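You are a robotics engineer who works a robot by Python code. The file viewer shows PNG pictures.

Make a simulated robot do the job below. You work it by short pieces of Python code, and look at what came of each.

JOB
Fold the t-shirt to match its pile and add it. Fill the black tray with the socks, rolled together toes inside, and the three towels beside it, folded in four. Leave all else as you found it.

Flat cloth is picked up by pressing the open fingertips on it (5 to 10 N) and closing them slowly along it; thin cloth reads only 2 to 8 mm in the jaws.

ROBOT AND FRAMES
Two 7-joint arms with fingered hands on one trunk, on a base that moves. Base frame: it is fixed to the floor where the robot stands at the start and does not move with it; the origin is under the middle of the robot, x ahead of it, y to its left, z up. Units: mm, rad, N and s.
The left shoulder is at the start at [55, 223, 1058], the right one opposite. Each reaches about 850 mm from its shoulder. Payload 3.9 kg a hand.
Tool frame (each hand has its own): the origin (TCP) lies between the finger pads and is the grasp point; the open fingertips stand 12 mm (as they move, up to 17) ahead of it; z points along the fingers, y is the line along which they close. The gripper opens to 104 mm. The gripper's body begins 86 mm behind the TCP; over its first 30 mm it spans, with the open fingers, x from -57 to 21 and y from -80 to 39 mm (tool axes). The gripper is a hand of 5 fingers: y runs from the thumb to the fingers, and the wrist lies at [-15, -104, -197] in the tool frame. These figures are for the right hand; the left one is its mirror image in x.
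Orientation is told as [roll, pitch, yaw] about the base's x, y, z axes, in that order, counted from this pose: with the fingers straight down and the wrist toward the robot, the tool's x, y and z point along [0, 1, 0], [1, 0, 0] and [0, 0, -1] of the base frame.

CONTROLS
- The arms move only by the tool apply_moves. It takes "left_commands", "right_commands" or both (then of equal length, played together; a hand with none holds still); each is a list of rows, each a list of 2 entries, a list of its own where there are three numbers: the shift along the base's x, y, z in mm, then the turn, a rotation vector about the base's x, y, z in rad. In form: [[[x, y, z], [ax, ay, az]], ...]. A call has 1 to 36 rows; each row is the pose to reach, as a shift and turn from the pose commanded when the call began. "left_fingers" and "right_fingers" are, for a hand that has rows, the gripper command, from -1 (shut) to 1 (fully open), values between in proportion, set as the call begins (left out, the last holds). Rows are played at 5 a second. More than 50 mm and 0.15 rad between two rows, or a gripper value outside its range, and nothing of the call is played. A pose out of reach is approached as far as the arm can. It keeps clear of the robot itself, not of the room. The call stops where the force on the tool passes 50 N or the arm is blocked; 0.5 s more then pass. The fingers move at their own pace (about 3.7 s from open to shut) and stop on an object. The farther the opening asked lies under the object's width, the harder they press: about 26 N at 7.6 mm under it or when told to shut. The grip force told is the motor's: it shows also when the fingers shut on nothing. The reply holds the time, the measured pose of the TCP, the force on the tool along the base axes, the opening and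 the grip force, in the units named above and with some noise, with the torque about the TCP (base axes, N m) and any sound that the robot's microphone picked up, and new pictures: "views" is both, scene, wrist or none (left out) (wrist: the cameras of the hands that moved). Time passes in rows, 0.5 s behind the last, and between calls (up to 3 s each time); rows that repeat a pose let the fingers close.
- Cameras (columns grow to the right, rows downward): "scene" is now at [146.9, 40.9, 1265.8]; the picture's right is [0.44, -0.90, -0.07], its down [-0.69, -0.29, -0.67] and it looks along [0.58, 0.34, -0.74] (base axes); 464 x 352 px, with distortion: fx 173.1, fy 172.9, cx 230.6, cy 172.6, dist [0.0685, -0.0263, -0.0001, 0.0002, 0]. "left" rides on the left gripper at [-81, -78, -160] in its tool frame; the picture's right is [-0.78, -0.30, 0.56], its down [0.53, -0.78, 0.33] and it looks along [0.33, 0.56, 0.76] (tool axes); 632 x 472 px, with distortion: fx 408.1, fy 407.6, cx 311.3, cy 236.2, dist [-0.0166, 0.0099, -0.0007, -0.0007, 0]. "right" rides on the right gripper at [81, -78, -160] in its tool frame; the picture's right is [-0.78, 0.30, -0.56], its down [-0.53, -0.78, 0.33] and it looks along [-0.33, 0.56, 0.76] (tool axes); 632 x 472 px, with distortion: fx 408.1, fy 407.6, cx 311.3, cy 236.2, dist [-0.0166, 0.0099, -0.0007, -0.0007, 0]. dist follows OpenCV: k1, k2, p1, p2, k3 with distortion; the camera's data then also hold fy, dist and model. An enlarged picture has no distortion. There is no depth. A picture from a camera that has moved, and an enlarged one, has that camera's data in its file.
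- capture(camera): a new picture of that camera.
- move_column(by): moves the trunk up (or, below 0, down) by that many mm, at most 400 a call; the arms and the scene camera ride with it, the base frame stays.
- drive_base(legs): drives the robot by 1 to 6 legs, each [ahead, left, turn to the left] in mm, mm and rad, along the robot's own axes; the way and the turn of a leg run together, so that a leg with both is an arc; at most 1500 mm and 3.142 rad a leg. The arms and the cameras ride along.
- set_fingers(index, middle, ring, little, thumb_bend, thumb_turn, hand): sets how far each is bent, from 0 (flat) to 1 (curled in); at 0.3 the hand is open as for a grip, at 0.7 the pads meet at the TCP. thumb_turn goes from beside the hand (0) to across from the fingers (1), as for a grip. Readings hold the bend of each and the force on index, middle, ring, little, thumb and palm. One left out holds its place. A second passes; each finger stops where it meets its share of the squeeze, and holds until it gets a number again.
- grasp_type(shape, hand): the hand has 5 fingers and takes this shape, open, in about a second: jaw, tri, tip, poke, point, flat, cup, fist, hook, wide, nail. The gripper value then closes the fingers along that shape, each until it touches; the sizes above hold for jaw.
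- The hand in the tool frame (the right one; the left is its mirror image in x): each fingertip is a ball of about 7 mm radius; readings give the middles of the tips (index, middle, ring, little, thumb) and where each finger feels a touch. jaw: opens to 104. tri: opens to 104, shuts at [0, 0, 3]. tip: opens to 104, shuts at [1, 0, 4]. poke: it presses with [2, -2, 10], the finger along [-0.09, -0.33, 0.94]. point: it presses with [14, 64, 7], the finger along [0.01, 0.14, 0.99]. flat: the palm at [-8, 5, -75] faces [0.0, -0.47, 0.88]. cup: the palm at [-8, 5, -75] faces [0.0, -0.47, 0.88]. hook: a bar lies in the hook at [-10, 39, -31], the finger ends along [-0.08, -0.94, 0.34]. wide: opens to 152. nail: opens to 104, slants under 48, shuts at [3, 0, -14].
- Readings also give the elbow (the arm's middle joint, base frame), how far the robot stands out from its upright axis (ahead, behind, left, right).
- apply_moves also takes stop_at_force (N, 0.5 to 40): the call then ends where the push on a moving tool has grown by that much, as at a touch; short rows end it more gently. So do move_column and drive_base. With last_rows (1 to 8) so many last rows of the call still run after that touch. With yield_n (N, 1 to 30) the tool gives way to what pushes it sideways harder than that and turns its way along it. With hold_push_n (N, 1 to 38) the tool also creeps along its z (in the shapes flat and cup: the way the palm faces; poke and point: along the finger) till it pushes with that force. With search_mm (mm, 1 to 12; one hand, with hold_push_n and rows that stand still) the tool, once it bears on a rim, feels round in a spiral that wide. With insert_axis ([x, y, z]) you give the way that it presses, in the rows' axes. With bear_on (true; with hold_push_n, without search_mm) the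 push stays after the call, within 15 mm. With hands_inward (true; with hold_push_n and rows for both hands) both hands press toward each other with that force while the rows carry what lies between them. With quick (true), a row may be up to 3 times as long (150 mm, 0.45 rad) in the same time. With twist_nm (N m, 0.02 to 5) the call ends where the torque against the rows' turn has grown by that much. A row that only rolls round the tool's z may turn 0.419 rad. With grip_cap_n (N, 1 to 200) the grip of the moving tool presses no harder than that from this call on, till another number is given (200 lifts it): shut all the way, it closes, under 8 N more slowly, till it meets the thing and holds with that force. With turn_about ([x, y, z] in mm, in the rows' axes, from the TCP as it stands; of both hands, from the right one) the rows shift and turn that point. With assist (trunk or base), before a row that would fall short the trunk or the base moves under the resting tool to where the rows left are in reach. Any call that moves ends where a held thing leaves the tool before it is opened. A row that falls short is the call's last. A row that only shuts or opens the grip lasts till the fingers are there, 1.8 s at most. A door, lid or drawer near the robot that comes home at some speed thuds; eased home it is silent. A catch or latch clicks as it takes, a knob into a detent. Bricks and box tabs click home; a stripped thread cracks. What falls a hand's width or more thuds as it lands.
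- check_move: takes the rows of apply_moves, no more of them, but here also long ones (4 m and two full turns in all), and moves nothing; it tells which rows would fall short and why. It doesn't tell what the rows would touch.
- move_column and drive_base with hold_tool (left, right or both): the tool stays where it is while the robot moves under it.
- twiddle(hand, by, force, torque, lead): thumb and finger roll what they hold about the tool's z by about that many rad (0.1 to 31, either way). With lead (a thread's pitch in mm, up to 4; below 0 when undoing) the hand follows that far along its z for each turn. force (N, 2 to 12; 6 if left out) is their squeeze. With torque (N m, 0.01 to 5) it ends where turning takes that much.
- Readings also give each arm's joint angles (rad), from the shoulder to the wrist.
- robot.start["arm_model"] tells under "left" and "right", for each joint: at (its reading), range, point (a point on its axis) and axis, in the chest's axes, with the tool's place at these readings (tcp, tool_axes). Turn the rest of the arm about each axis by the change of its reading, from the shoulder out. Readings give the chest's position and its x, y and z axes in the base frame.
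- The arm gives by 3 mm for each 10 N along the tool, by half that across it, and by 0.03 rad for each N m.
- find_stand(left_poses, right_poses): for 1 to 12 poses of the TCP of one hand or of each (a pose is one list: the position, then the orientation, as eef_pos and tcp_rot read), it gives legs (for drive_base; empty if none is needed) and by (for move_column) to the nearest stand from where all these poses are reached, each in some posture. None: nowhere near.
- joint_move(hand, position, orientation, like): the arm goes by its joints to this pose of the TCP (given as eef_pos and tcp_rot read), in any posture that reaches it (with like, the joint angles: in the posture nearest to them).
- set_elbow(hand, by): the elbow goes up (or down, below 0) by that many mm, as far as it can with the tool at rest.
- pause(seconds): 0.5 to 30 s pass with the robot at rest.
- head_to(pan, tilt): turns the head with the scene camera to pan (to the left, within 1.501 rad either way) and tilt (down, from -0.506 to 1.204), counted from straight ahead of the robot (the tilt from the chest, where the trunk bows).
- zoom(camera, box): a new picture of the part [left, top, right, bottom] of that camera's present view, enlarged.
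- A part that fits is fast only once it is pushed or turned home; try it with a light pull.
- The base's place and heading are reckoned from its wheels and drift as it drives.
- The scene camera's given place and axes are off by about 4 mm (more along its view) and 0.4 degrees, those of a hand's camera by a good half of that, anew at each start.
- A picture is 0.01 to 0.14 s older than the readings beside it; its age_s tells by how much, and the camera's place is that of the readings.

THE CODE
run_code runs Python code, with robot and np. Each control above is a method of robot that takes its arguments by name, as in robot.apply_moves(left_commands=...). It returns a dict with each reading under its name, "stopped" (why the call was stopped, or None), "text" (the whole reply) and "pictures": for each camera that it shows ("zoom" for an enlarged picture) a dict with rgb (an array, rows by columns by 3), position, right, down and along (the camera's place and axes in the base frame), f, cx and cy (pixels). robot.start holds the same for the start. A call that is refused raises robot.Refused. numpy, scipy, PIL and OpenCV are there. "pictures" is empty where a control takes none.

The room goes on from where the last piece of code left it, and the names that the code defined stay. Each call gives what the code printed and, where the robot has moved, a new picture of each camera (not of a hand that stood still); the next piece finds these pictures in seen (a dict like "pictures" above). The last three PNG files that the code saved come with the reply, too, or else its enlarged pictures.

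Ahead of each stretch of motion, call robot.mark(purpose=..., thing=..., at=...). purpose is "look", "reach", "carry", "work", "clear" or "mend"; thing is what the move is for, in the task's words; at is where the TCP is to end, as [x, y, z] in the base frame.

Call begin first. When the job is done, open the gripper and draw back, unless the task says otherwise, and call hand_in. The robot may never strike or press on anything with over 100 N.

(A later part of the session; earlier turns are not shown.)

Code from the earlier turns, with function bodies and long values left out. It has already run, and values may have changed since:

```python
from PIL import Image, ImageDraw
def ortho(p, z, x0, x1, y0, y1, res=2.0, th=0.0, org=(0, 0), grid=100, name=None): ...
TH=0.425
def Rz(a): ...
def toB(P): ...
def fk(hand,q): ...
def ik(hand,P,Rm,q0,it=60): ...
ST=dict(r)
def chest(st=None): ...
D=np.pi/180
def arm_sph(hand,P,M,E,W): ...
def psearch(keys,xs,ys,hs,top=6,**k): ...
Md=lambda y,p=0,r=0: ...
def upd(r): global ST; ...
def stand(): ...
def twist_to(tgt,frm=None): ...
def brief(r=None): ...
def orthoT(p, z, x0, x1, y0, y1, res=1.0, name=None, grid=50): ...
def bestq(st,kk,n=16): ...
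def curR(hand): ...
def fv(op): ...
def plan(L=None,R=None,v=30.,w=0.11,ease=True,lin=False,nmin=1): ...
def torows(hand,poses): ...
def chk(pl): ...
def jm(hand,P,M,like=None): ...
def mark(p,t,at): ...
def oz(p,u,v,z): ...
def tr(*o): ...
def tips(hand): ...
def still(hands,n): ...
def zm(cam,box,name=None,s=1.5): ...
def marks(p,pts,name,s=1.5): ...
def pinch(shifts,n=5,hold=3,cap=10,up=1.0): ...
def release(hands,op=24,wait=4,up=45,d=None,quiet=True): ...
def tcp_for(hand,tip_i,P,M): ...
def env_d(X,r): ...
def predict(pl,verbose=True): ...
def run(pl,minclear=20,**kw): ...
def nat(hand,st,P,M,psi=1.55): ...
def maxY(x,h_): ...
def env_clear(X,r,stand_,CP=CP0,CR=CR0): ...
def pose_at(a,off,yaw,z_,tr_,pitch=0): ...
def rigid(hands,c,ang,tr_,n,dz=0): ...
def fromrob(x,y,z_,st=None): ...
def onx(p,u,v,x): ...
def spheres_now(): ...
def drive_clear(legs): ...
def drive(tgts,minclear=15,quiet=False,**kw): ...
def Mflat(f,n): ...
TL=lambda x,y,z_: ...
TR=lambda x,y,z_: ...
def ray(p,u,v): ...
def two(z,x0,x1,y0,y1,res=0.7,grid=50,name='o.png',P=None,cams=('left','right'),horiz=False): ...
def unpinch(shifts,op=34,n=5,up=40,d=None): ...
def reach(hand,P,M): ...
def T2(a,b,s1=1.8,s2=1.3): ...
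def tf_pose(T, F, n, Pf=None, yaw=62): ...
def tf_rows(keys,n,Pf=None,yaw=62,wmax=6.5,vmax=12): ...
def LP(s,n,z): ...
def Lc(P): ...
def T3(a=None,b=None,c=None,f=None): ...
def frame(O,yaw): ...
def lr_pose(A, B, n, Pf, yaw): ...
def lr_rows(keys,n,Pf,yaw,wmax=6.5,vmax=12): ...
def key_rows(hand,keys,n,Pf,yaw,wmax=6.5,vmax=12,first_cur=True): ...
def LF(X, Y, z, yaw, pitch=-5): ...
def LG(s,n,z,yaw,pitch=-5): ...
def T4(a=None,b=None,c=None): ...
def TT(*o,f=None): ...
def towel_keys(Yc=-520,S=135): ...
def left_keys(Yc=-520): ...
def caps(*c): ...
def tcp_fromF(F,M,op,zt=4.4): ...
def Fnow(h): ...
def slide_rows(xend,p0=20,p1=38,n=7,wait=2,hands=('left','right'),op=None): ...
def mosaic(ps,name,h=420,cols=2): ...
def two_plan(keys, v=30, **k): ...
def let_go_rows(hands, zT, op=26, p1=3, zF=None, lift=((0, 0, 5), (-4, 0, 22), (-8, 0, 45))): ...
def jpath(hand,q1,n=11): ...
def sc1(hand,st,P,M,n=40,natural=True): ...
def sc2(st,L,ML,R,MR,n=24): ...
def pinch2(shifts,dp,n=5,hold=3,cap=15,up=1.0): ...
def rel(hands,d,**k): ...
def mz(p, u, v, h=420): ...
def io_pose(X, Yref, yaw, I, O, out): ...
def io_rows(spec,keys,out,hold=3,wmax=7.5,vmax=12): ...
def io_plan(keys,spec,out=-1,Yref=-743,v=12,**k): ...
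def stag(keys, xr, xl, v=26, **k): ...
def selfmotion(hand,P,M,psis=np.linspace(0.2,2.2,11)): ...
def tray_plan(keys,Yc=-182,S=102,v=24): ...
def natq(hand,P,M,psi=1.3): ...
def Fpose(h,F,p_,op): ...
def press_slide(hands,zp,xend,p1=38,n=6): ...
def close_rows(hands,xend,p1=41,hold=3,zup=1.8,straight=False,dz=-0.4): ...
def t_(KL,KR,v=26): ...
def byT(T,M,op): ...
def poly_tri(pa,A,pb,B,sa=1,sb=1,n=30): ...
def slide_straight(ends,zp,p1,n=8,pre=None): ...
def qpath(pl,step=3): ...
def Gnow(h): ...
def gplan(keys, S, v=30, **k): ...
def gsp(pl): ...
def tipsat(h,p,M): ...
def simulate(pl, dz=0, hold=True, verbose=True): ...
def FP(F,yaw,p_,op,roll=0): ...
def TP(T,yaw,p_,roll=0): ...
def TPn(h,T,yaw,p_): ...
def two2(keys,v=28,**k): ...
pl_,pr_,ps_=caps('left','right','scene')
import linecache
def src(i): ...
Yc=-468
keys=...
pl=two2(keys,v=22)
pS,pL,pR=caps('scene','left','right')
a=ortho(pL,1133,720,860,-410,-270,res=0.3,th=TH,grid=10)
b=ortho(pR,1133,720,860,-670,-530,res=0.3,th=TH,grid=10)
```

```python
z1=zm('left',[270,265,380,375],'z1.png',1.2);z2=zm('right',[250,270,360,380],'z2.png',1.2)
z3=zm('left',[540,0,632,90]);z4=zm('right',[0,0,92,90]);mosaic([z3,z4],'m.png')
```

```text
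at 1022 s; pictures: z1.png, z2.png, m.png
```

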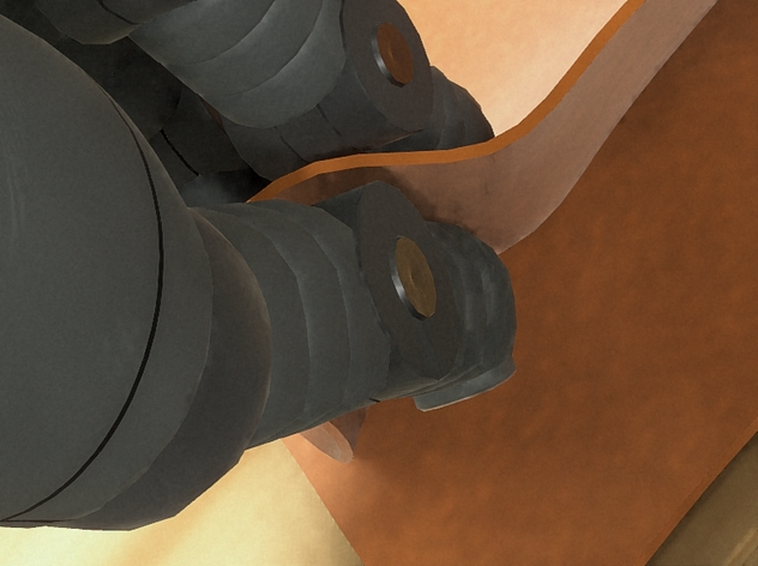

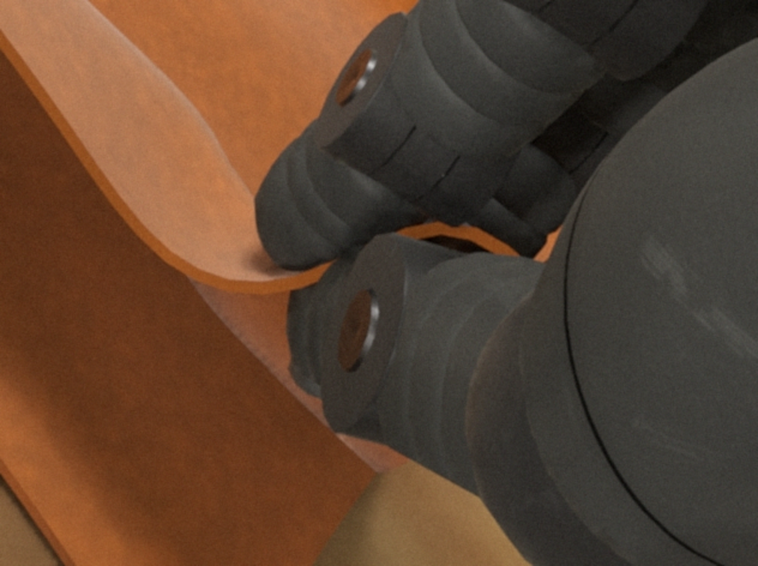

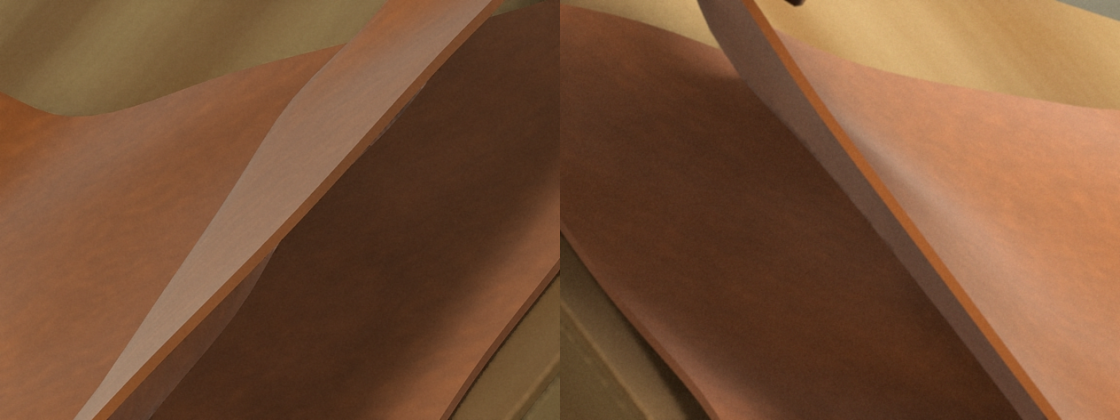

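```python
pl=plan(L=[((783.5,-341.5,1150),Md(-30,22))],R=[((775.5,-591,1150),Md(30,22))],v=10)
mark('work','orange towel',pl['right'][-1][0])
r=run(pl,minclear=-10,quiet=True)
pl=let_go_rows(['left','right'],1141.5,op=33,zF=1146,lift=((0,0,4),(0,0,14),(0,0,24)))
mark('clear','orange towel',pl['right'][-1][0])
r=run(pl,lf=33,rf=33,minclear=-10)
pS,pL,pR=caps('scene','left','right');z=zm('scene',[195,140,335,225],'z.png',1.6)
a=ortho(pL,1134,720,860,-410,-270,res=0.3,th=TH,grid=10);b=ortho(pR,1134,720,860,-670,-530,res=0.3,th=TH,grid=10)
Image.fromarray(np.hstack([a,b])).save('o.png');print(tips('left'),tips('right'))
```

```text
["left joints allow a turn about the tool's z of: [2.967, -2.967]", "right joints allow a turn about the tool's z of: [2.967, -2.967]", 'stops so far: 2, the hardest at 82 N']
L [ 769.7 -333.3 1172. ] ypr [-30.   5.   0.] F [0.1 0.  0.5] open 31.4 grip 0.1 ff [0.1, 0.0, 0.0, 0.1, 0.0, 0.0] q [ 1.82  0.62 -1.63  1.84  1.27 -1.05  0.83] elb [ 548.   19. 1348.]
R [ 762.  -598.8 1170.3] ypr [30.  6. -0.] F [ 0.2  0.  -0.1] open 33.7 grip 0.0 ff [0.0, 0.0, 0.1, 0.1, 0.0, 0.0] q [ 1.23  0.98 -0.87  1.91  1.29 -1.32  0.3 ] elb [ 467. -865. 1227.]
stand 266 -377 0.2 chest z 1279.4 t 1025.5
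[[ 787.7 -350.4 1169.7]
 [ 795.3 -335.  1170. ]
 [ 804.4 -321.8 1173.2]
 [ 812.1 -309.  1187. ]
 [ 748.5 -320.7 1166.7]] [[ 779.5 -581.1 1169.7]
 [ 788.1 -595.7 1168.6]
 [ 796.  -610.5 1172.7]
 [ 804.7 -623.3 1184.4]
 [ 740.5 -611.1 1165. ]]
at 1025 s; pictures: scene, right, left, z.png, o.png
```

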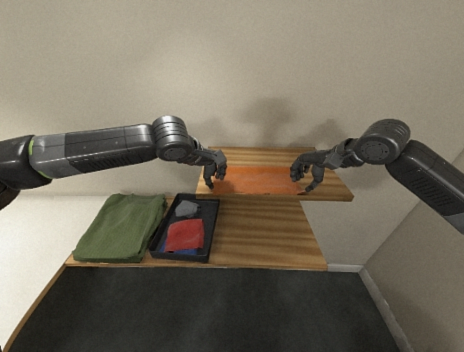

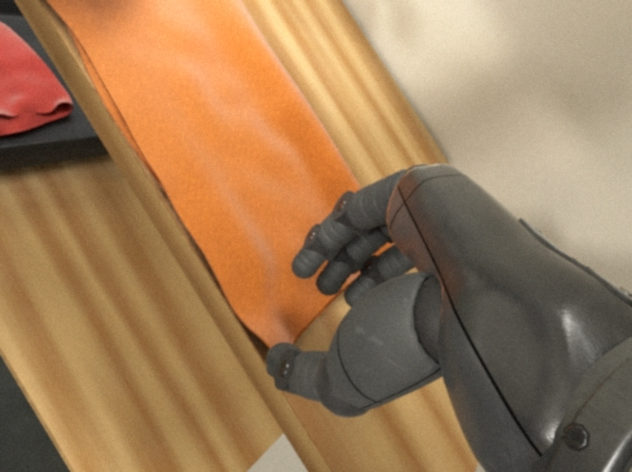

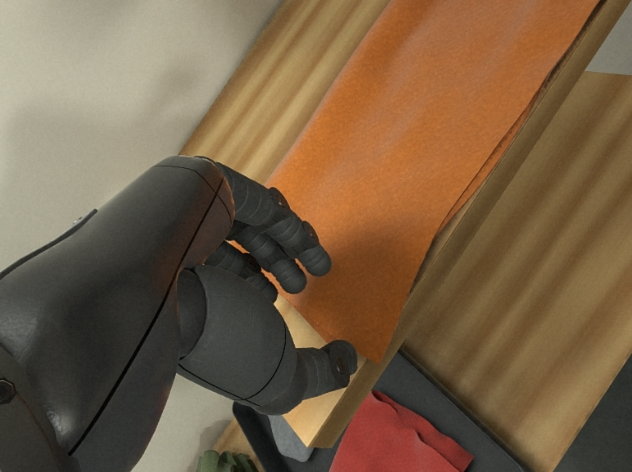

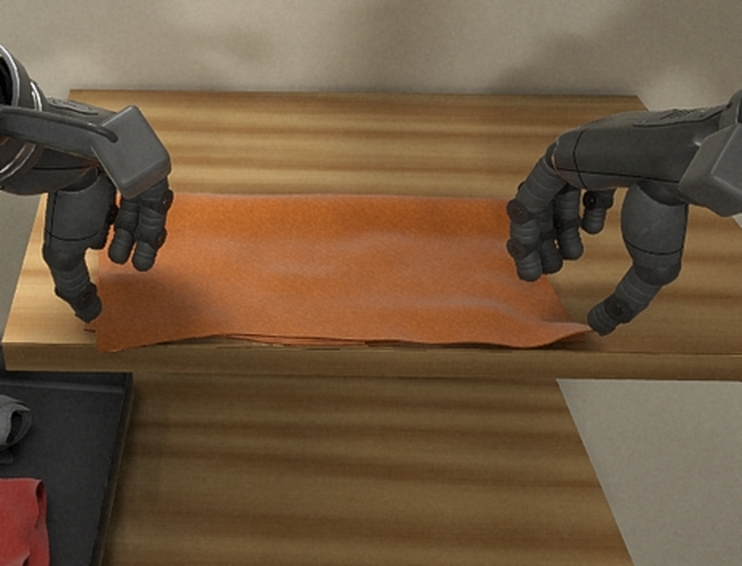

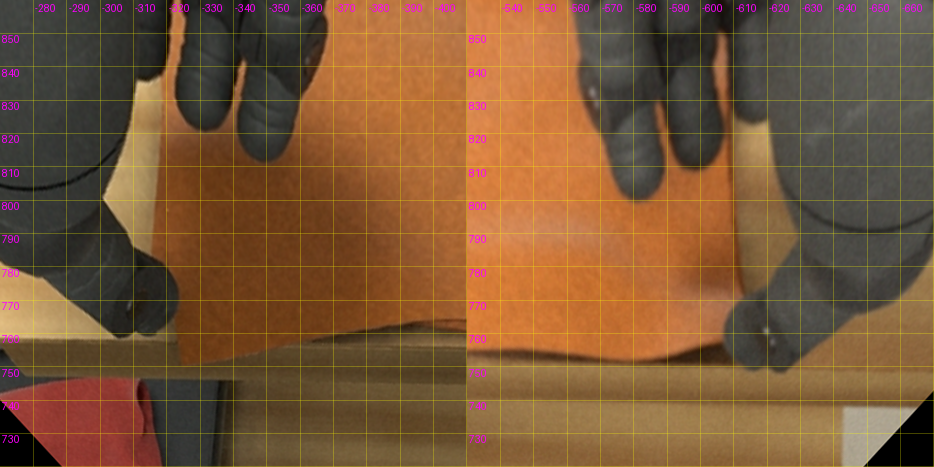

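```python
pS,pL,pR=caps('scene','left','right')
z1=zm('left',[270,270,450,400],'z1.png',1.3);z2=zm('right',[190,260,370,400],'z2.png',1.3)
zs=zm('scene',[200,155,325,200])
ortho(zs,1137,730,950,-650,-280,res=0.35,th=TH,grid=20,name='o.png')
```

```text
at 1025 s; pictures: z1.png, z2.png, o.png
```

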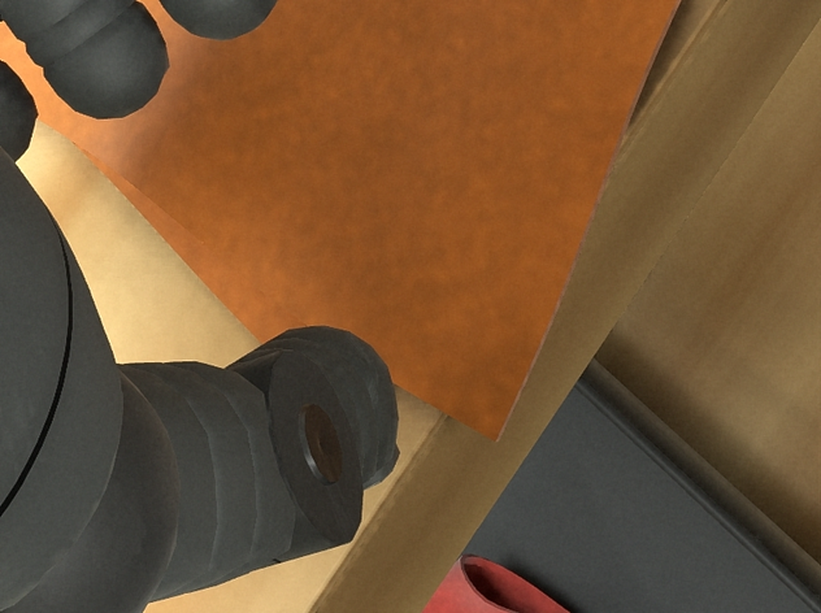

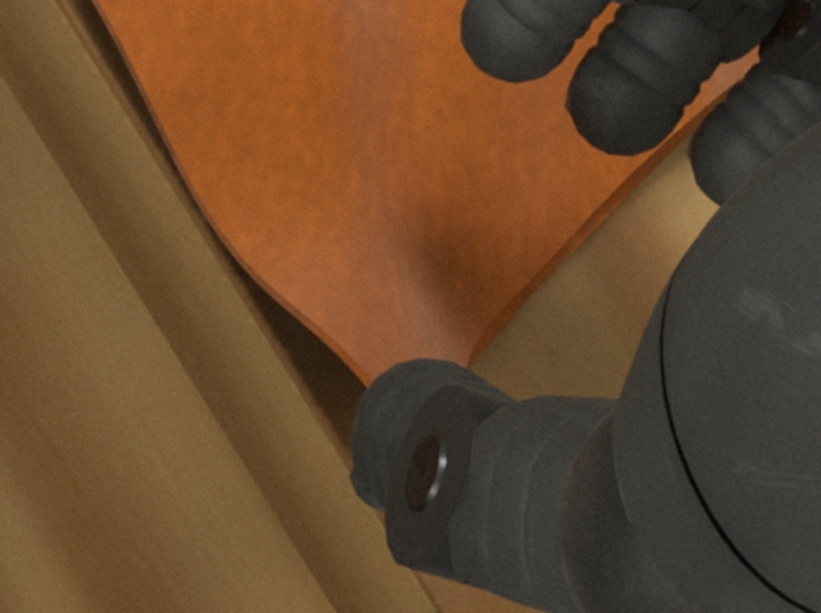

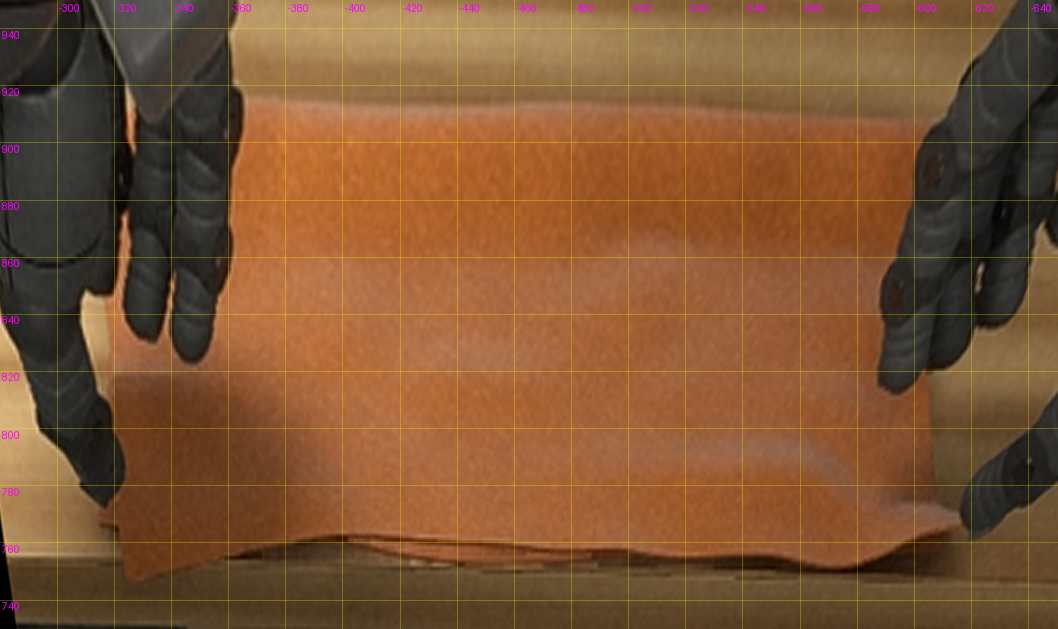

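```python
def TT(T,yaw,p_,op=62):
    M=Md(yaw,p_);return np.array(T,float)-M@np.array([0,-(op+14.6)/2,3.3]),M
Yc=-420
def rotkeys(zL,zR,dR=(30,-105),dL=(-42,72),C0=(834,-465),Xe=888):
    KL=[];KR=[]
    for th in (0,15,30,45,60,75,90):
        c,s=np.cos(th*D),np.sin(th*D)
        C=np.array([np.interp(th,[0,15,30,45,60,75,90],[C0[0],856,877,894,902,899,Xe]),C0[1]+(Yc-C0[1])*th/90])
        f=th/90
        o=lambda d:C+[d[0]*c+d[1]*s,-d[0]*s+d[1]*c]
        KL.append(TT([*o(dL),zL],-26-30*f,24));KR.append(TT([*o(dR),zR],58-26*f,26))
    return KL,KR
KL,KR=rotkeys(1138.3,1138.3)
pL_,ML_=curR('left');pR_,MR_=curR('right')
AL=[(pL_+[0,0,8],Md(-30,8)),(KL[0][0]+[-16,10,24],Md(-27,20)),(KL[0][0]+[0,0,8],KL[0][1])]
AR=[(pR_+[-5,-4,16],Md(33,8)),(KR[0][0]+[-30,-12,32],Md(52,22)),(KR[0][0]+[0,0,8],KR[0][1])]
pl=plan(L=AL+KL,R=AR+KR,v=22)
print(len(pl['left']),chk(pl));predict(pl);qpath(pl,6)
def hh(pl):
    CPc,CRc=chest();S={}
    for k,x in pl.items():
        q=np.array(ST[k+'_joint angles']);S[k]=[]
        for p,M in x:
            pc=CRc.T@(toB(p)-CPc);Mc=CRc.T@Rz(TH)@M;q,e=ik(k,pc,Mc,q,it=15);t_,Mm,pts,_=fk(k,q);S[k].append(arm_sph(k,pc,Mc,pts[3],pts[5]))
    out=[]
    for (X1,r1),(X2,r2) in zip(S['left'],S['right']):
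        d=np.linalg.norm(X1[:,None]-X2[None],axis=2)-r1[:,None]-r2[None];i,j=np.unravel_index(d.argmin(),d.shape);out.append((round(d.min()),int(i),int(j)))
    return out
print(hh(pl))
```

```text
20 ['every row is in reach']
pred left {} elbow end [ 608. -151. 1274.] q [ 1.54  0.08 -1.33  0.5   2.06 -0.81 -0.85]
pred right {} elbow end [ 531. -781. 1163.] q [ 1.1   0.62 -0.93  1.93  0.73 -1.07  0.59]
left [ 1.82  0.62 -1.63  1.84  1.27 -1.05  0.83]
   5 [ 804. -395. 1181.] [ 1.75  0.5  -1.63  1.83  0.88 -0.98  1.13]
   11 [ 891. -388. 1157.] [ 1.7   0.46 -1.71  1.5   0.98 -0.59  0.83]
   17 [ 979. -399. 1157.] [ 1.54  0.14 -1.38  0.62  2.02 -0.73 -0.72]
   19 [ 979. -406. 1157.] [ 1.54  0.08 -1.33  0.5   2.06 -0.81 -0.85]
right [ 1.23  0.98 -0.87  1.91  1.29 -1.32  0.3 ]
   5 [ 845. -557. 1190.] [ 1.2   0.78 -0.79  1.53  1.56 -1.08 -0.33]
   11 [ 874. -535. 1158.] [ 1.12  0.71 -0.79  1.45  1.55 -0.94 -0.42]
   17 [ 823. -451. 1158.] [ 1.1   0.66 -0.91  1.88  0.84 -0.99  0.47]
   19 [ 811. -433. 1158.] [ 1.1   0.62 -0.93  1.93  0.73 -1.07  0.59]
[(171, 16, 16), (181, 16, 16), (176, 16, 16), (159, 17, 17), (132, 17, 17), (112, 17, 17), (100, 17, 17), (93, 17, 17), (92, 17, 17), (92, 17, 17), (93, 17, 17), (93, 17, 17), (93, 17, 17), (94, 17, 17), (95, 17, 17), (96, 17, 17), (92, 16, 15), (78, 16, 15), (69, 16, 15), (65, 16, 15)]
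at 1025 s; pictures: scene
```

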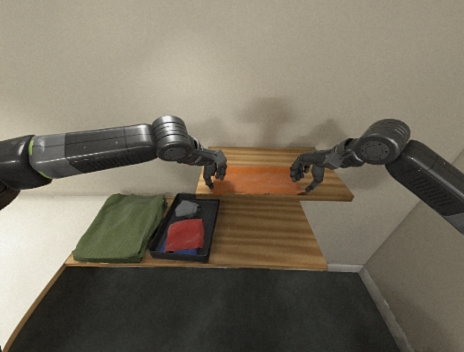

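```python
def rotkeys(zL,zR,dR=(28,-105),dL=(-42,72),C0=(834,-465),Xe=888):
    KL=[];KR=[]
    for th in (0,15,30,45,60,75,90):
        c,s=np.cos(th*D),np.sin(th*D)
        C=np.array([np.interp(th,[0,15,30,45,60,75,90],[C0[0],856,877,894,902,899,Xe]),C0[1]+(Yc-C0[1])*th/90])
        f=th/90
        o=lambda d:C+[d[0]*c+d[1]*s,-d[0]*s+d[1]*c]
        KL.append(TT([*o(dL),zL],-24-24*f,24+2*f));KR.append(TT([*o(dR),zR],58-26*f,26))
    return KL,KR
KL,KR=rotkeys(1139.0,1139.0)
AL=[(pL_+[0,0,8],Md(-30,8)),(KL[0][0]+[-14,10,24],Md(-26,20)),(KL[0][0]+[0,0,9],KL[0][1])]
AR=[(pR_+[-5,-4,16],Md(33,8)),(KR[0][0]+[-28,-12,32],Md(52,22)),(KR[0][0]+[0,0,10],KR[0][1])]
pl=plan(L=AL,R=AR,v=18)
for h,K in (('left',KL),('right',KR)):
    pl[h]+=[(K[0][0]+[0,0,dz],K[0][1]) for dz in (4,1.2,0,0)]
print(len(pl['left']))
mark('reach','orange towel',KR[0][0])
r=run(pl,lf=62,rf=62,minclear=-10)
print(tips('left'),tips('right'))
pS,pL,pR=caps('scene','left','right');z=zm('scene',[195,140,335,225],'z.png',1.6)
```

```text
15
["left joints allow a turn about the tool's z of: [0.524, -2.443]", "right joints allow a turn about the tool's z of: [3.316, -1.047]", 'stops so far: 2, the hardest at 82 N']
L [ 821.7 -407.1 1158.3] ypr [-24.  24.  -0.] F [0.2 0.1 3. ] open 59.6 grip 0.1 ff [0.1, 0.1, 0.0, 0.0, 0.0, 0.0] q [ 1.67  0.45 -1.64  1.81  0.66 -1.    1.27] elb [ 580.  -31. 1310.]
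R [ 879.5 -542.4 1160.1] ypr [58. 26.  0.] F [-0.3 -0.1  1.3] open 60.7 grip 0.0 ff [0.1, 0.0, 0.0, 0.0, 0.0, 0.1] q [ 1.15  0.67 -0.75  1.3   1.7  -1.06 -0.65] elb [ 527. -794. 1184.]
stand 266 -377 0.2 chest z 1279.4 t 1028.7
[[ 852.2 -426.6 1170.1]
 [ 860.3 -411.9 1169.8]
 [ 865.1 -395.9 1173. ]
 [ 868.9 -380.5 1186.1]
 [ 791.2 -393.2 1139.8]] [[ 893.2 -509.  1173.6]
 [ 907.5 -518.3 1173. ]
 [ 920.4 -526.6 1176.9]
 [ 932.  -538.5 1188.2]
 [ 862.  -570.5 1139.9]]
at 1029 s; pictures: scene, right, left, z.png
```

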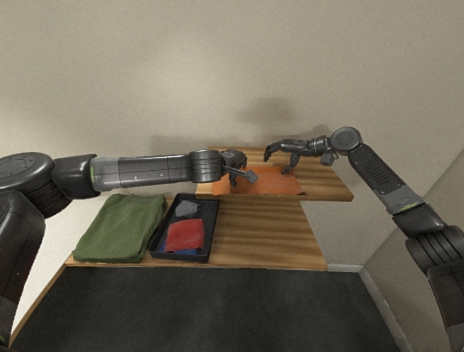

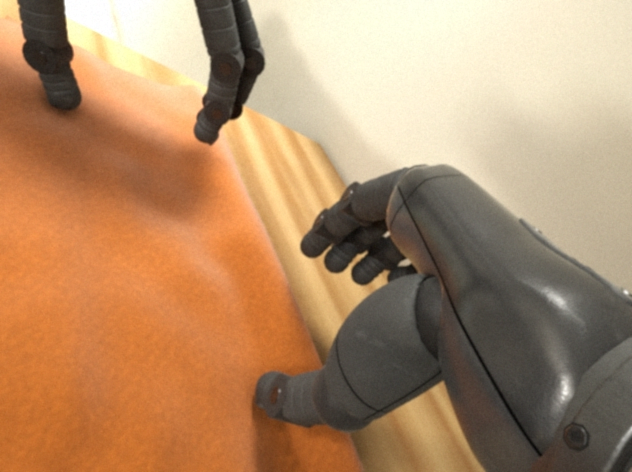

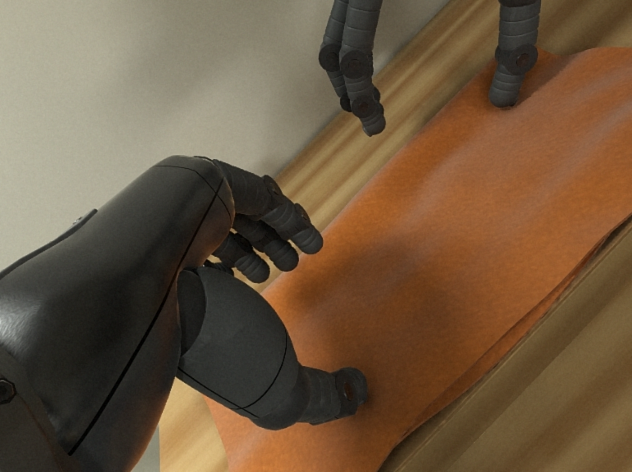

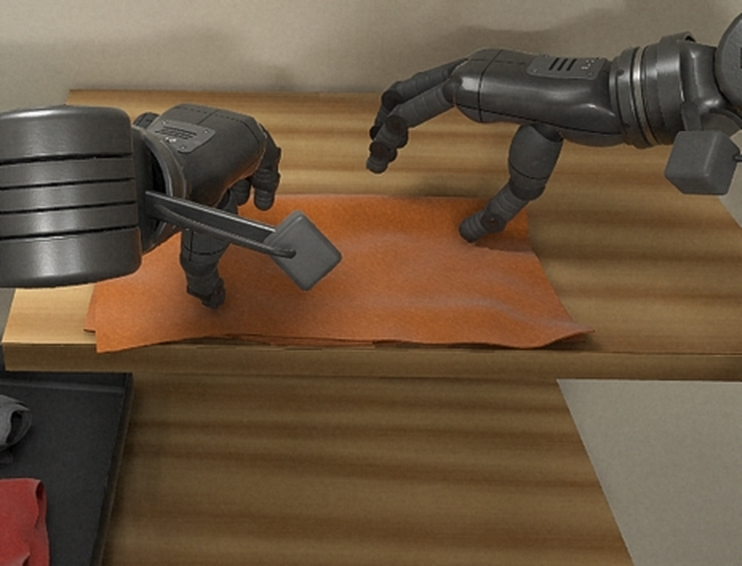

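```python
KL,KR=rotkeys(1138.5,1137.9)
pl=plan(L=KL[:3],R=KR[:3],v=12)
for h,K in (('left',KL),('right',KR)): pl[h]=[K[0]]+pl[h]
print(len(pl['left']))
mark('work','orange towel',KR[-1][0])
r=run(pl,minclear=-10)
pS,pL,pR=caps('scene','left','right');z=zm('scene',[195,140,335,225],'z.png',1.6)
```

```text
10
["left joints allow a turn about the tool's z of: [0.175, -2.269]", "right joints allow a turn about the tool's z of: [3.665, -1.571]", 'stops so far: 2, the hardest at 82 N']
L [ 904.8 -384.8 1159. ] ypr [-32.  25.   0.] F [-1.  -0.8  4.9] open 62.2 grip 0.2 ff [0.0, 0.0, 0.0, 0.0, 0.0, 0.0] q [ 1.69  0.44 -1.7   1.45  0.95 -0.6   0.86] elb [ 581.  -33. 1313.]
R [ 869.8 -530.8 1160.1] ypr [50. 26. -0.] F [ 0.8 -1.1  4.9] open 64.0 grip 0.1 ff [0.1, 0.1, 0.0, 0.0, 0.1, 0.0] q [ 1.13  0.73 -0.81  1.49  1.53 -0.92 -0.37] elb [ 513. -809. 1183.]
stand 266 -377 0.2 chest z 1279.4 t 1031.3
at 1031 s; pictures: scene, right, left, z.png
```

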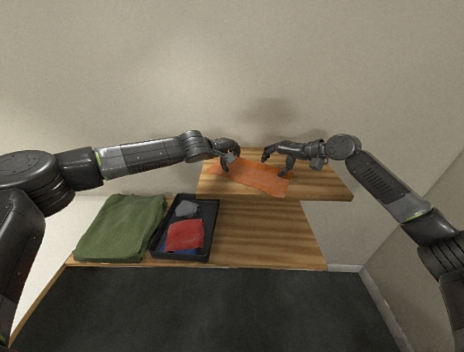

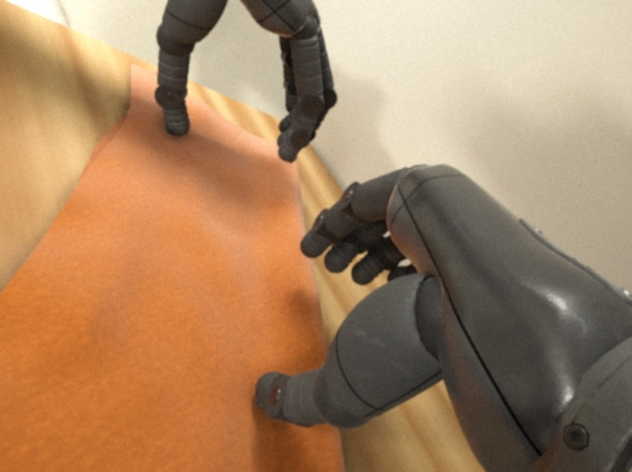

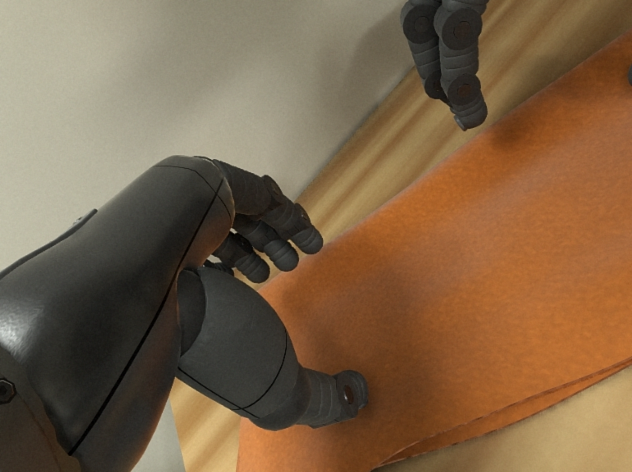

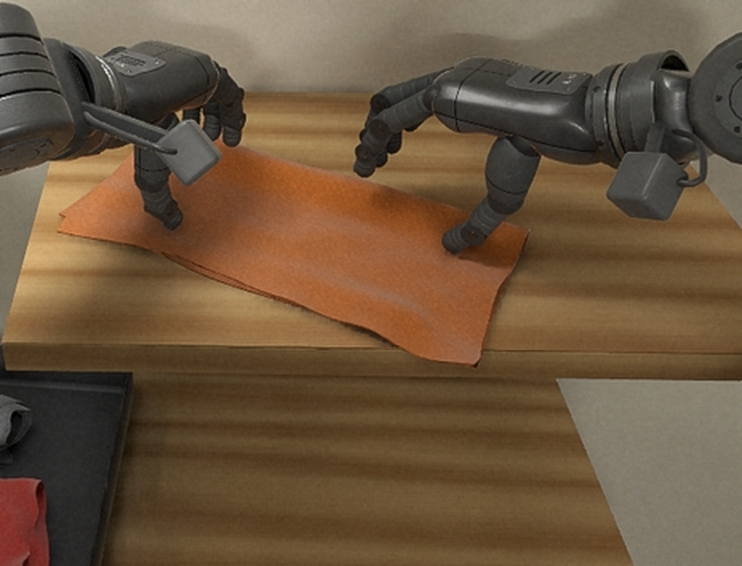

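```python
KL,KR=rotkeys(1138.6,1138.1,Xe=889)
pl=plan(L=KL[3:],R=KR[3:],v=13)
print(len(pl['left']))
r=run(pl,minclear=-10)
pS,pL,pR=caps('scene','left','right');z=zm('scene',[195,130,335,225],'z.png',1.6)
ortho(z,1136,700,1070,-560,-280,res=0.45,th=TH,grid=20,name='o.png');print(tips('left')[4],tips('right')[4])
```

```text
12
["left joints allow a turn about the tool's z of: [0.175, 0.0]", "right joints allow a turn about the tool's z of: [2.443, -3.316]", 'stops so far: 2, the hardest at 82 N']
L [ 983.8 -400.8 1159.3] ypr [-48.  26.   0.] F [-0.3  1.3  5.7] open 61.0 grip 0.0 ff [0.0, 0.0, 0.0, 0.1, 0.1, 0.1] q [ 1.53  0.18 -1.4   0.73  1.89 -0.62 -0.53] elb [ 604. -118. 1270.]
R [ 812.2 -430.2 1159.6] ypr [32. 26. -0.] F [ 1.8 -1.3  8.5] open 62.2 grip 0.1 ff [0.1, 0.0, 0.0, 0.0, 0.0, 0.0] q [ 1.08  0.6  -0.9   1.93  0.72 -1.09  0.57] elb [ 530. -774. 1160.]
stand 266 -377 0.2 chest z 1279.4 t 1034.2
[ 962.6 -374.4 1139.5] [ 784.5 -447.4 1140.7]
at 1034 s; pictures: scene, right, left, z.png, o.png
```

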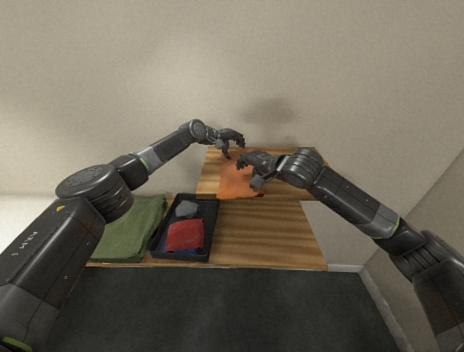

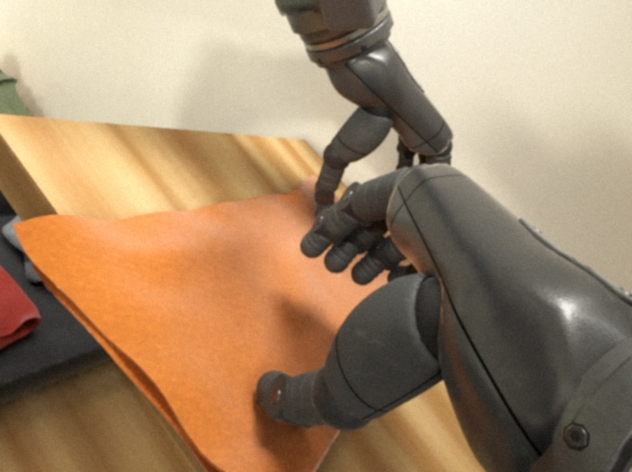

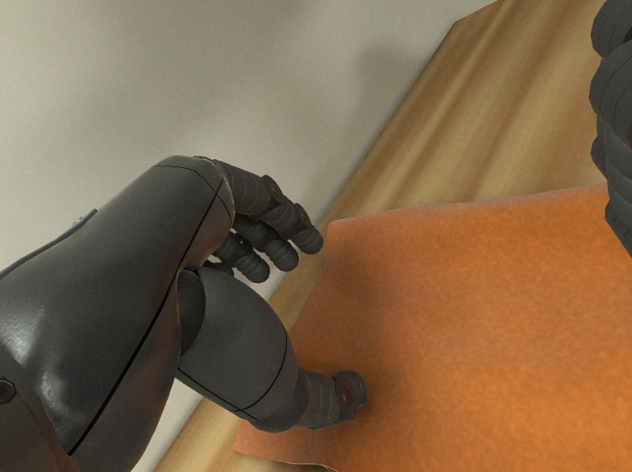

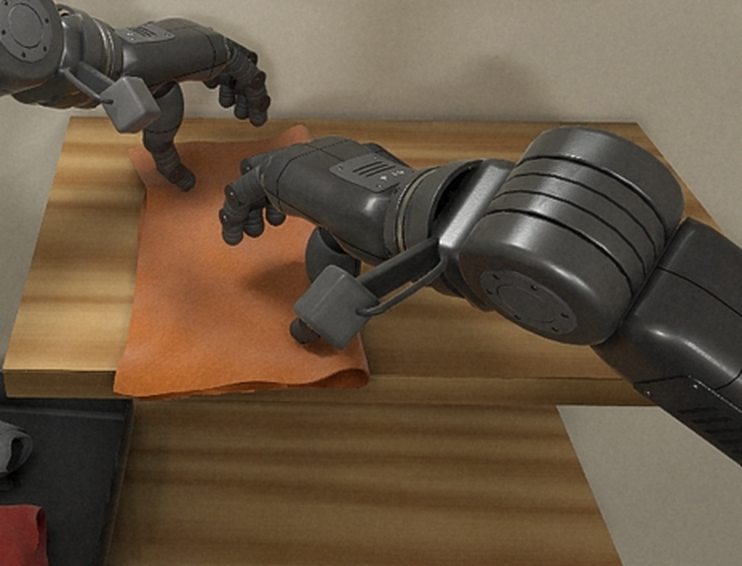

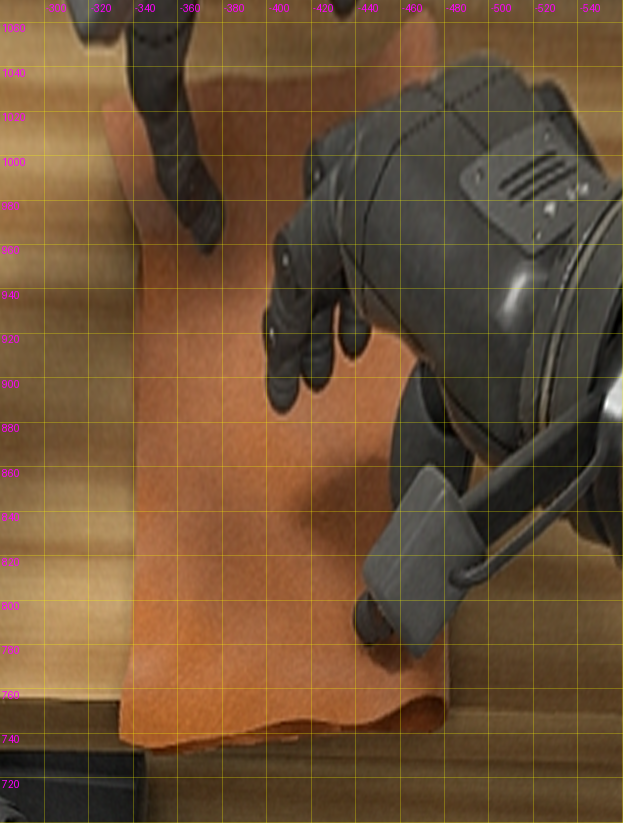

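```python
YW={'left':-30,'right':30}
pL_,ML_=curR('left');pR_,MR_=curR('right')
KL=[(pL_+[-2,0,12],ML_),TT((860,-345,1168),-38,25),TT((728,-326,1156),-31,26),Fpose('left',(763,-359,1152),36,62)]
KR=[(pR_+[-1,0,13],MR_),TT((745,-478,1160),31,26),TT((714,-494,1146),30,29),Fpose('right',(762,-460,1156),36,62)]
pl=plan(L=KL,R=KR,v=26);print(len(pl['left']),chk(pl));predict(pl);print([x[0] for x in hh(pl)])
for h in ('left','right'): print(h,[(p+M@np.array([0,-38.3,3.3])).round().tolist() for p,M in pl[h]][-8:])
```

```text
13 ['every row is in reach']
pred left {} elbow end [ 517.   68. 1264.] q [ 1.51  0.82 -1.69  2.28  0.16 -0.94  1.48]
pred right {} elbow end [ 443. -844. 1126.] q [ 0.76  0.87 -0.8   2.31  0.44 -0.94  0.78]
[47, 48, 59, 73, 84, 84, 81, 80, 82, 83, 83, 84, 84]
left [[833.0, -340.0, 1167.0], [805.0, -335.0, 1166.0], [776.0, -330.0, 1164.0], [751.0, -327.0, 1161.0], [731.0, -326.0, 1157.0], [718.0, -327.0, 1140.0], [711.0, -327.0, 1119.0], [709.0, -328.0, 1108.0]]
right [[738.0, -483.0, 1159.0], [731.0, -487.0, 1157.0], [726.0, -490.0, 1155.0], [720.0, -493.0, 1151.0], [715.0, -494.0, 1147.0], [711.0, -493.0, 1135.0], [709.0, -492.0, 1120.0], [708.0, -491.0, 1112.0]]
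at 1034 s; pictures: scene
```

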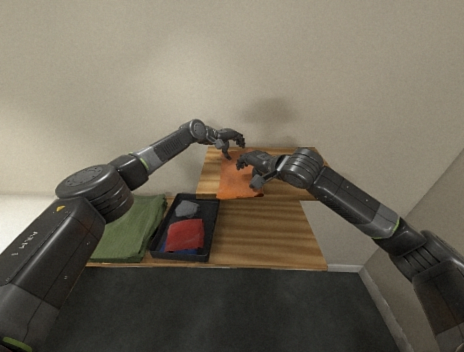

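```python
mark('reach','orange towel',pl['right'][-1][0])
r=run(pl,minclear=-10)
pS,pL,pR=caps('scene','left','right');z=zm('scene',[195,130,335,225],'z.png',1.6)
a=ortho(pL,1134,710,840,-420,-290,res=0.28,th=TH,grid=10);b=ortho(pR,1134,710,840,-530,-400,res=0.28,th=TH,grid=10)
Image.fromarray(np.hstack([a,b])).save('o.png');print(tips('left'),tips('right'))
```

```text
["left joints allow a turn about the tool's z of: [5.76, -1.745]", "right joints allow a turn about the tool's z of: [1.222, -5.061]", 'stops so far: 2, the hardest at 82 N']
L [ 734.2 -343.2 1129.3] ypr [-30.  36.   0.] F [0.4 0.1 0.4] open 64.0 grip 0.0 ff [0.0, 0.0, 0.1, 0.1, 0.0, 0.0] q [ 1.51  0.8  -1.69  2.27  0.16 -0.96  1.48] elb [ 519.   67. 1262.]
R [ 732.1 -475.7 1132.2] ypr [30. 36.  0.] F [ 0.4  0.5 -0.3] open 62.5 grip 0.1 ff [0.0, 0.0, 0.1, 0.1, 0.0, 0.0] q [ 0.75  0.88 -0.8   2.31  0.43 -0.92  0.78] elb [ 438. -844. 1127.]
stand 266 -377 0.2 chest z 1278.1 t 1038.0
[[ 759.7 -364.1 1148.2]
 [ 769.3 -350.4 1148.3]
 [ 775.2 -334.6 1151. ]
 [ 778.3 -318.4 1163.3]
 [ 708.1 -327.9 1102.9]] [[ 757.2 -453.9 1151.8]
 [ 765.6 -468.7 1151.1]
 [ 772.6 -482.4 1154.9]
 [ 775.7 -499.2 1165.4]
 [ 706.2 -490.9 1107.1]]
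at 1038 s; pictures: scene, right, left, z.png, o.png
```

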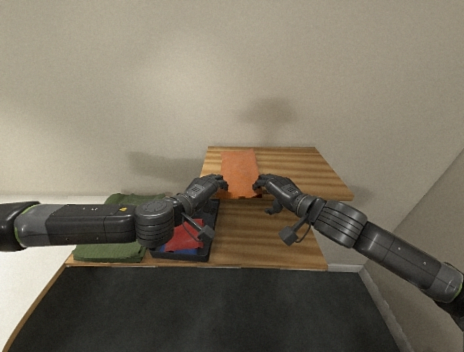

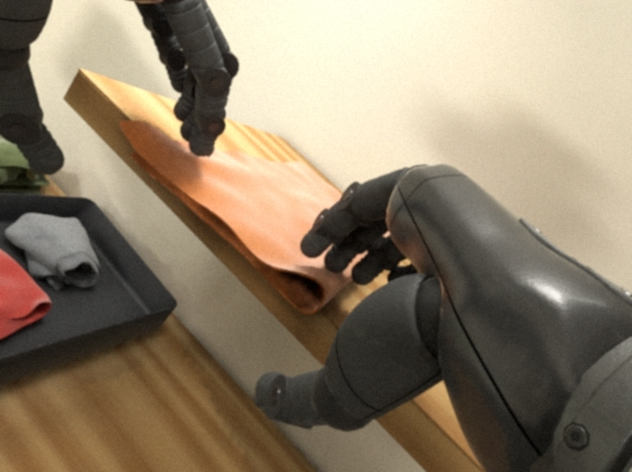

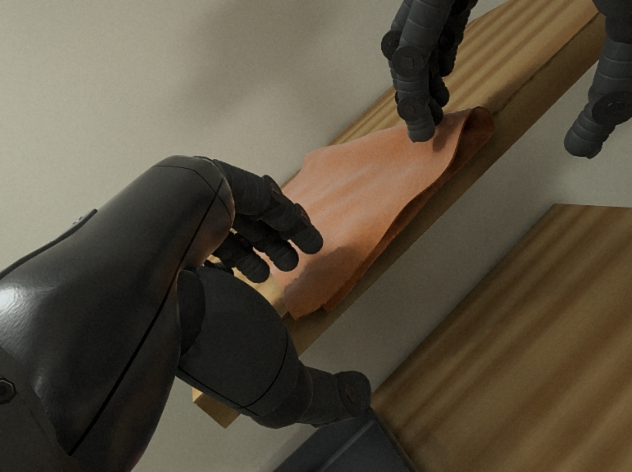

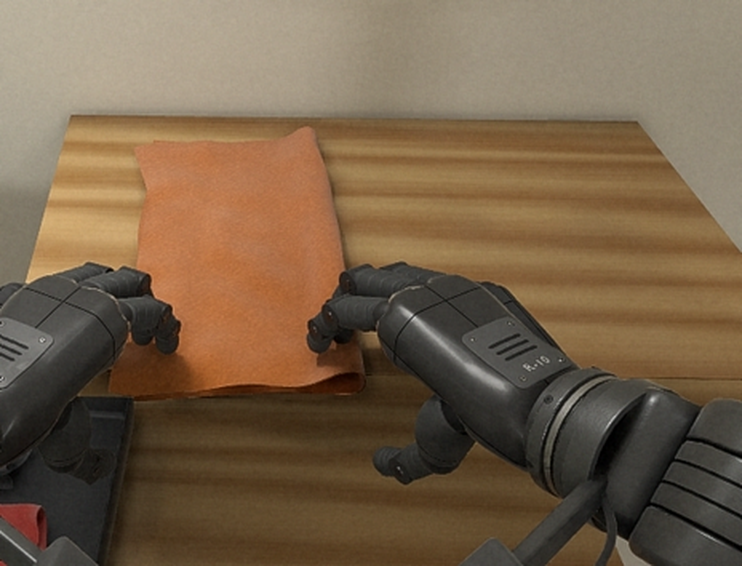

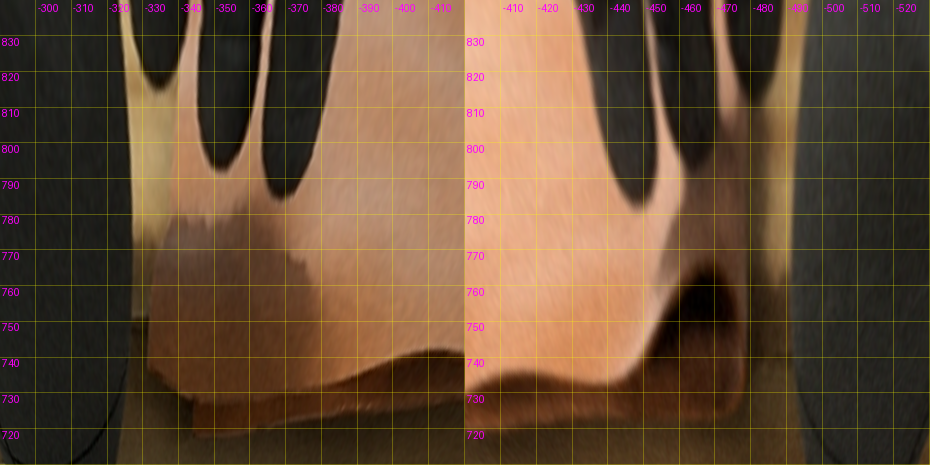

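```python
z1=zm('left',[260,220,400,340],'z1.png',1.0);z2=zm('right',[100,95,240,215],'z2.png',1.0)
z3=zm('left',[400,80,520,200]);z4=zm('right',[230,215,360,335]);mosaic([z3,z4],'m.png',h=472)
print(z1['rgb'].shape,z2['rgb'].shape,z3['rgb'].shape,z4['rgb'].shape)
```

```text
(472, 632, 3) (472, 632, 3) (472, 632, 3) (472, 632, 3)
at 1038 s; pictures: z1.png, z2.png, m.png
```

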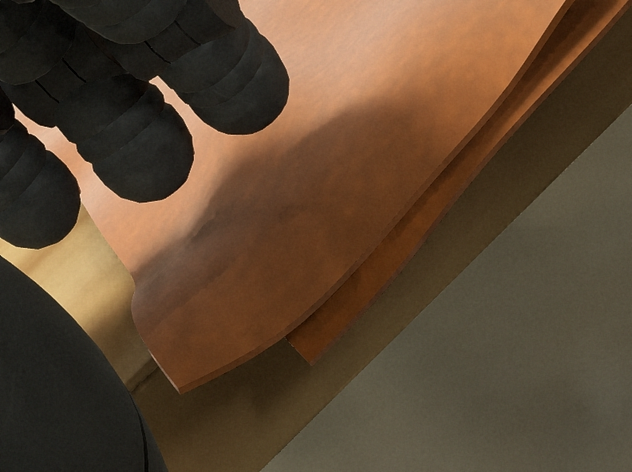

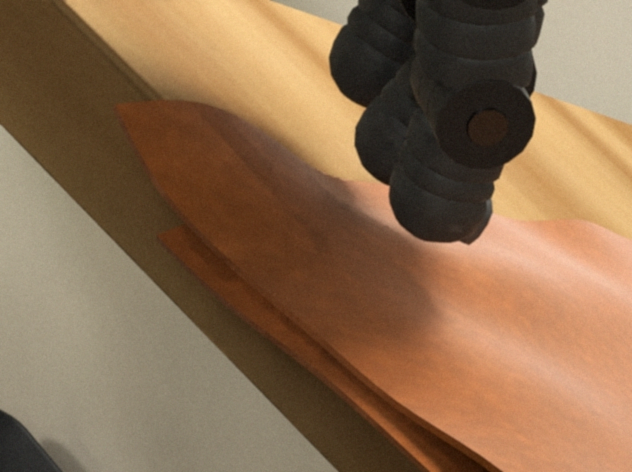

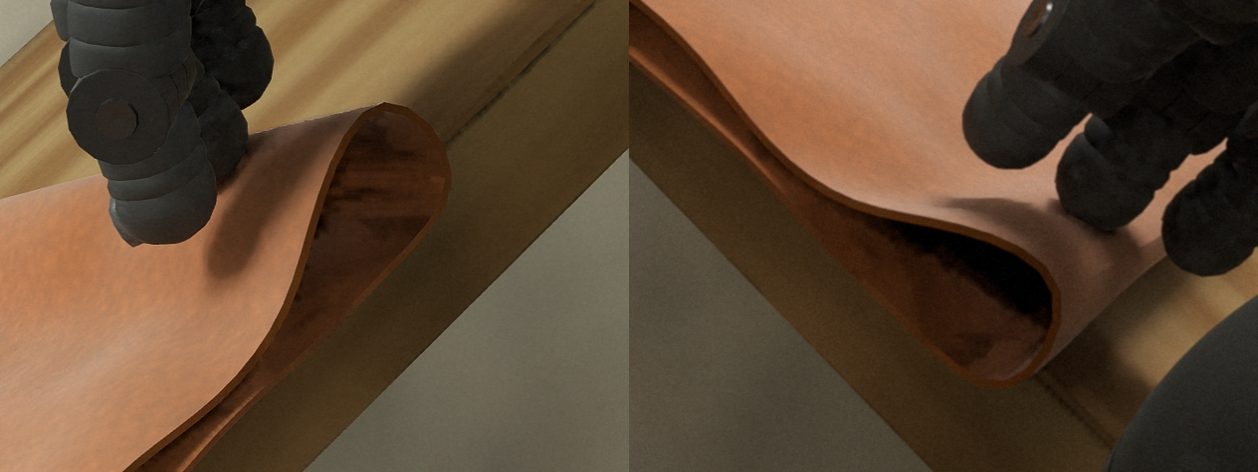

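```python
print('top corner',tr((z1,181,392),(z2,116,107)))
print('low corner',tr((z1,311,365),(z2,158,239)))
k=632/629
print('loop right',tr((z3,445*k,150),(z4,(1056-629)*k,335)))
print('loop top',tr((z3,378*k,105),(z4,(1010-629)*k,245)))
print('edge',oz(z1,150,372,1131.5),oz(z3,480*k,115,1131.5),oz(z4,(1060-629)*k,395,1131.5))
```

```text
top corner (array([ 738.7, -331.4, 1132.1]), [0.9, 0.9])
low corner (array([ 742.1, -345.3, 1120.6]), [1.0, 1.0])
loop right (array([ 738.3, -477.5, 1137.8]), [2.0, 2.0])
loop top (array([ 730.1, -467. , 1148.7]), [1.3, 1.3])
edge [ 753.5 -330.1 1131.5] [ 748.  -493.6 1131.5] [ 745.4 -482.8 1131.5]
at 1038 s; pictures: none, as the robot has not moved
```

```python
pl={}
for h,Fe in (('left',(762,-365,1139.2)),('right',(759.5,-463,1139.4))):
    F0=Fnow(h);Fe=np.array(Fe);op=ST[h+'_opening']
    pl[h]=[Fpose(h,F0+(Fe-F0)*np.array([min(1,2*f),min(1,2*f),f]),36+3*f,op) for f in (.3,.62,.86,1,1)]
mark('reach','orange towel',pl['right'][-1][0])
r=run(pl,minclear=-10);print(tips('left'),tips('right'))
pS,pL,pR=caps('scene','left','right');z1=zm('left',[250,90,520,340]);z2=zm('right',[100,95,380,345]);mosaic([z1,z2],'m.png',h=472)
```

```text
["left joints allow a turn about the tool's z of: [4.189, -1.222]", "right joints allow a turn about the tool's z of: [1.571, -0.698]", 'stops so far: 2, the hardest at 82 N']
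L [ 733.  -348.8 1118.6] ypr [-30.  39.   0.] F [-0.3 -0.3  0.6] open 64.4 grip 0.1 ff [0.0, 0.0, 0.0, 0.1, 0.0, 0.0] q [ 1.43  0.8  -1.69  2.27  0.   -0.96  1.52] elb [ 518.   65. 1242.]
R [ 731.2 -479.4 1118.9] ypr [29. 39.  0.] F [0.2 0.5 0. ] open 63.3 grip 0.3 ff [0.1, 0.0, 0.1, 0.0, 0.1, 0.0] q [ 0.65  0.89 -0.78  2.31  0.31 -0.84  0.82] elb [ 420. -847. 1114.]
stand 266 -377 0.2 chest z 1278.1 t 1039.2
[[ 757.3 -369.4 1139.3]
 [ 767.  -355.7 1139.5]
 [ 772.9 -339.9 1142.2]
 [ 775.4 -323.4 1154.2]
 [ 708.3 -334.1 1090.5]] [[ 755.5 -458.4 1140.2]
 [ 765.6 -473.1 1140.8]
 [ 770.6 -487.1 1143.2]
 [ 773.1 -504.3 1153.3]
 [ 706.2 -493.7 1092.3]]
at 1039 s; pictures: scene, right, left, m.png
```

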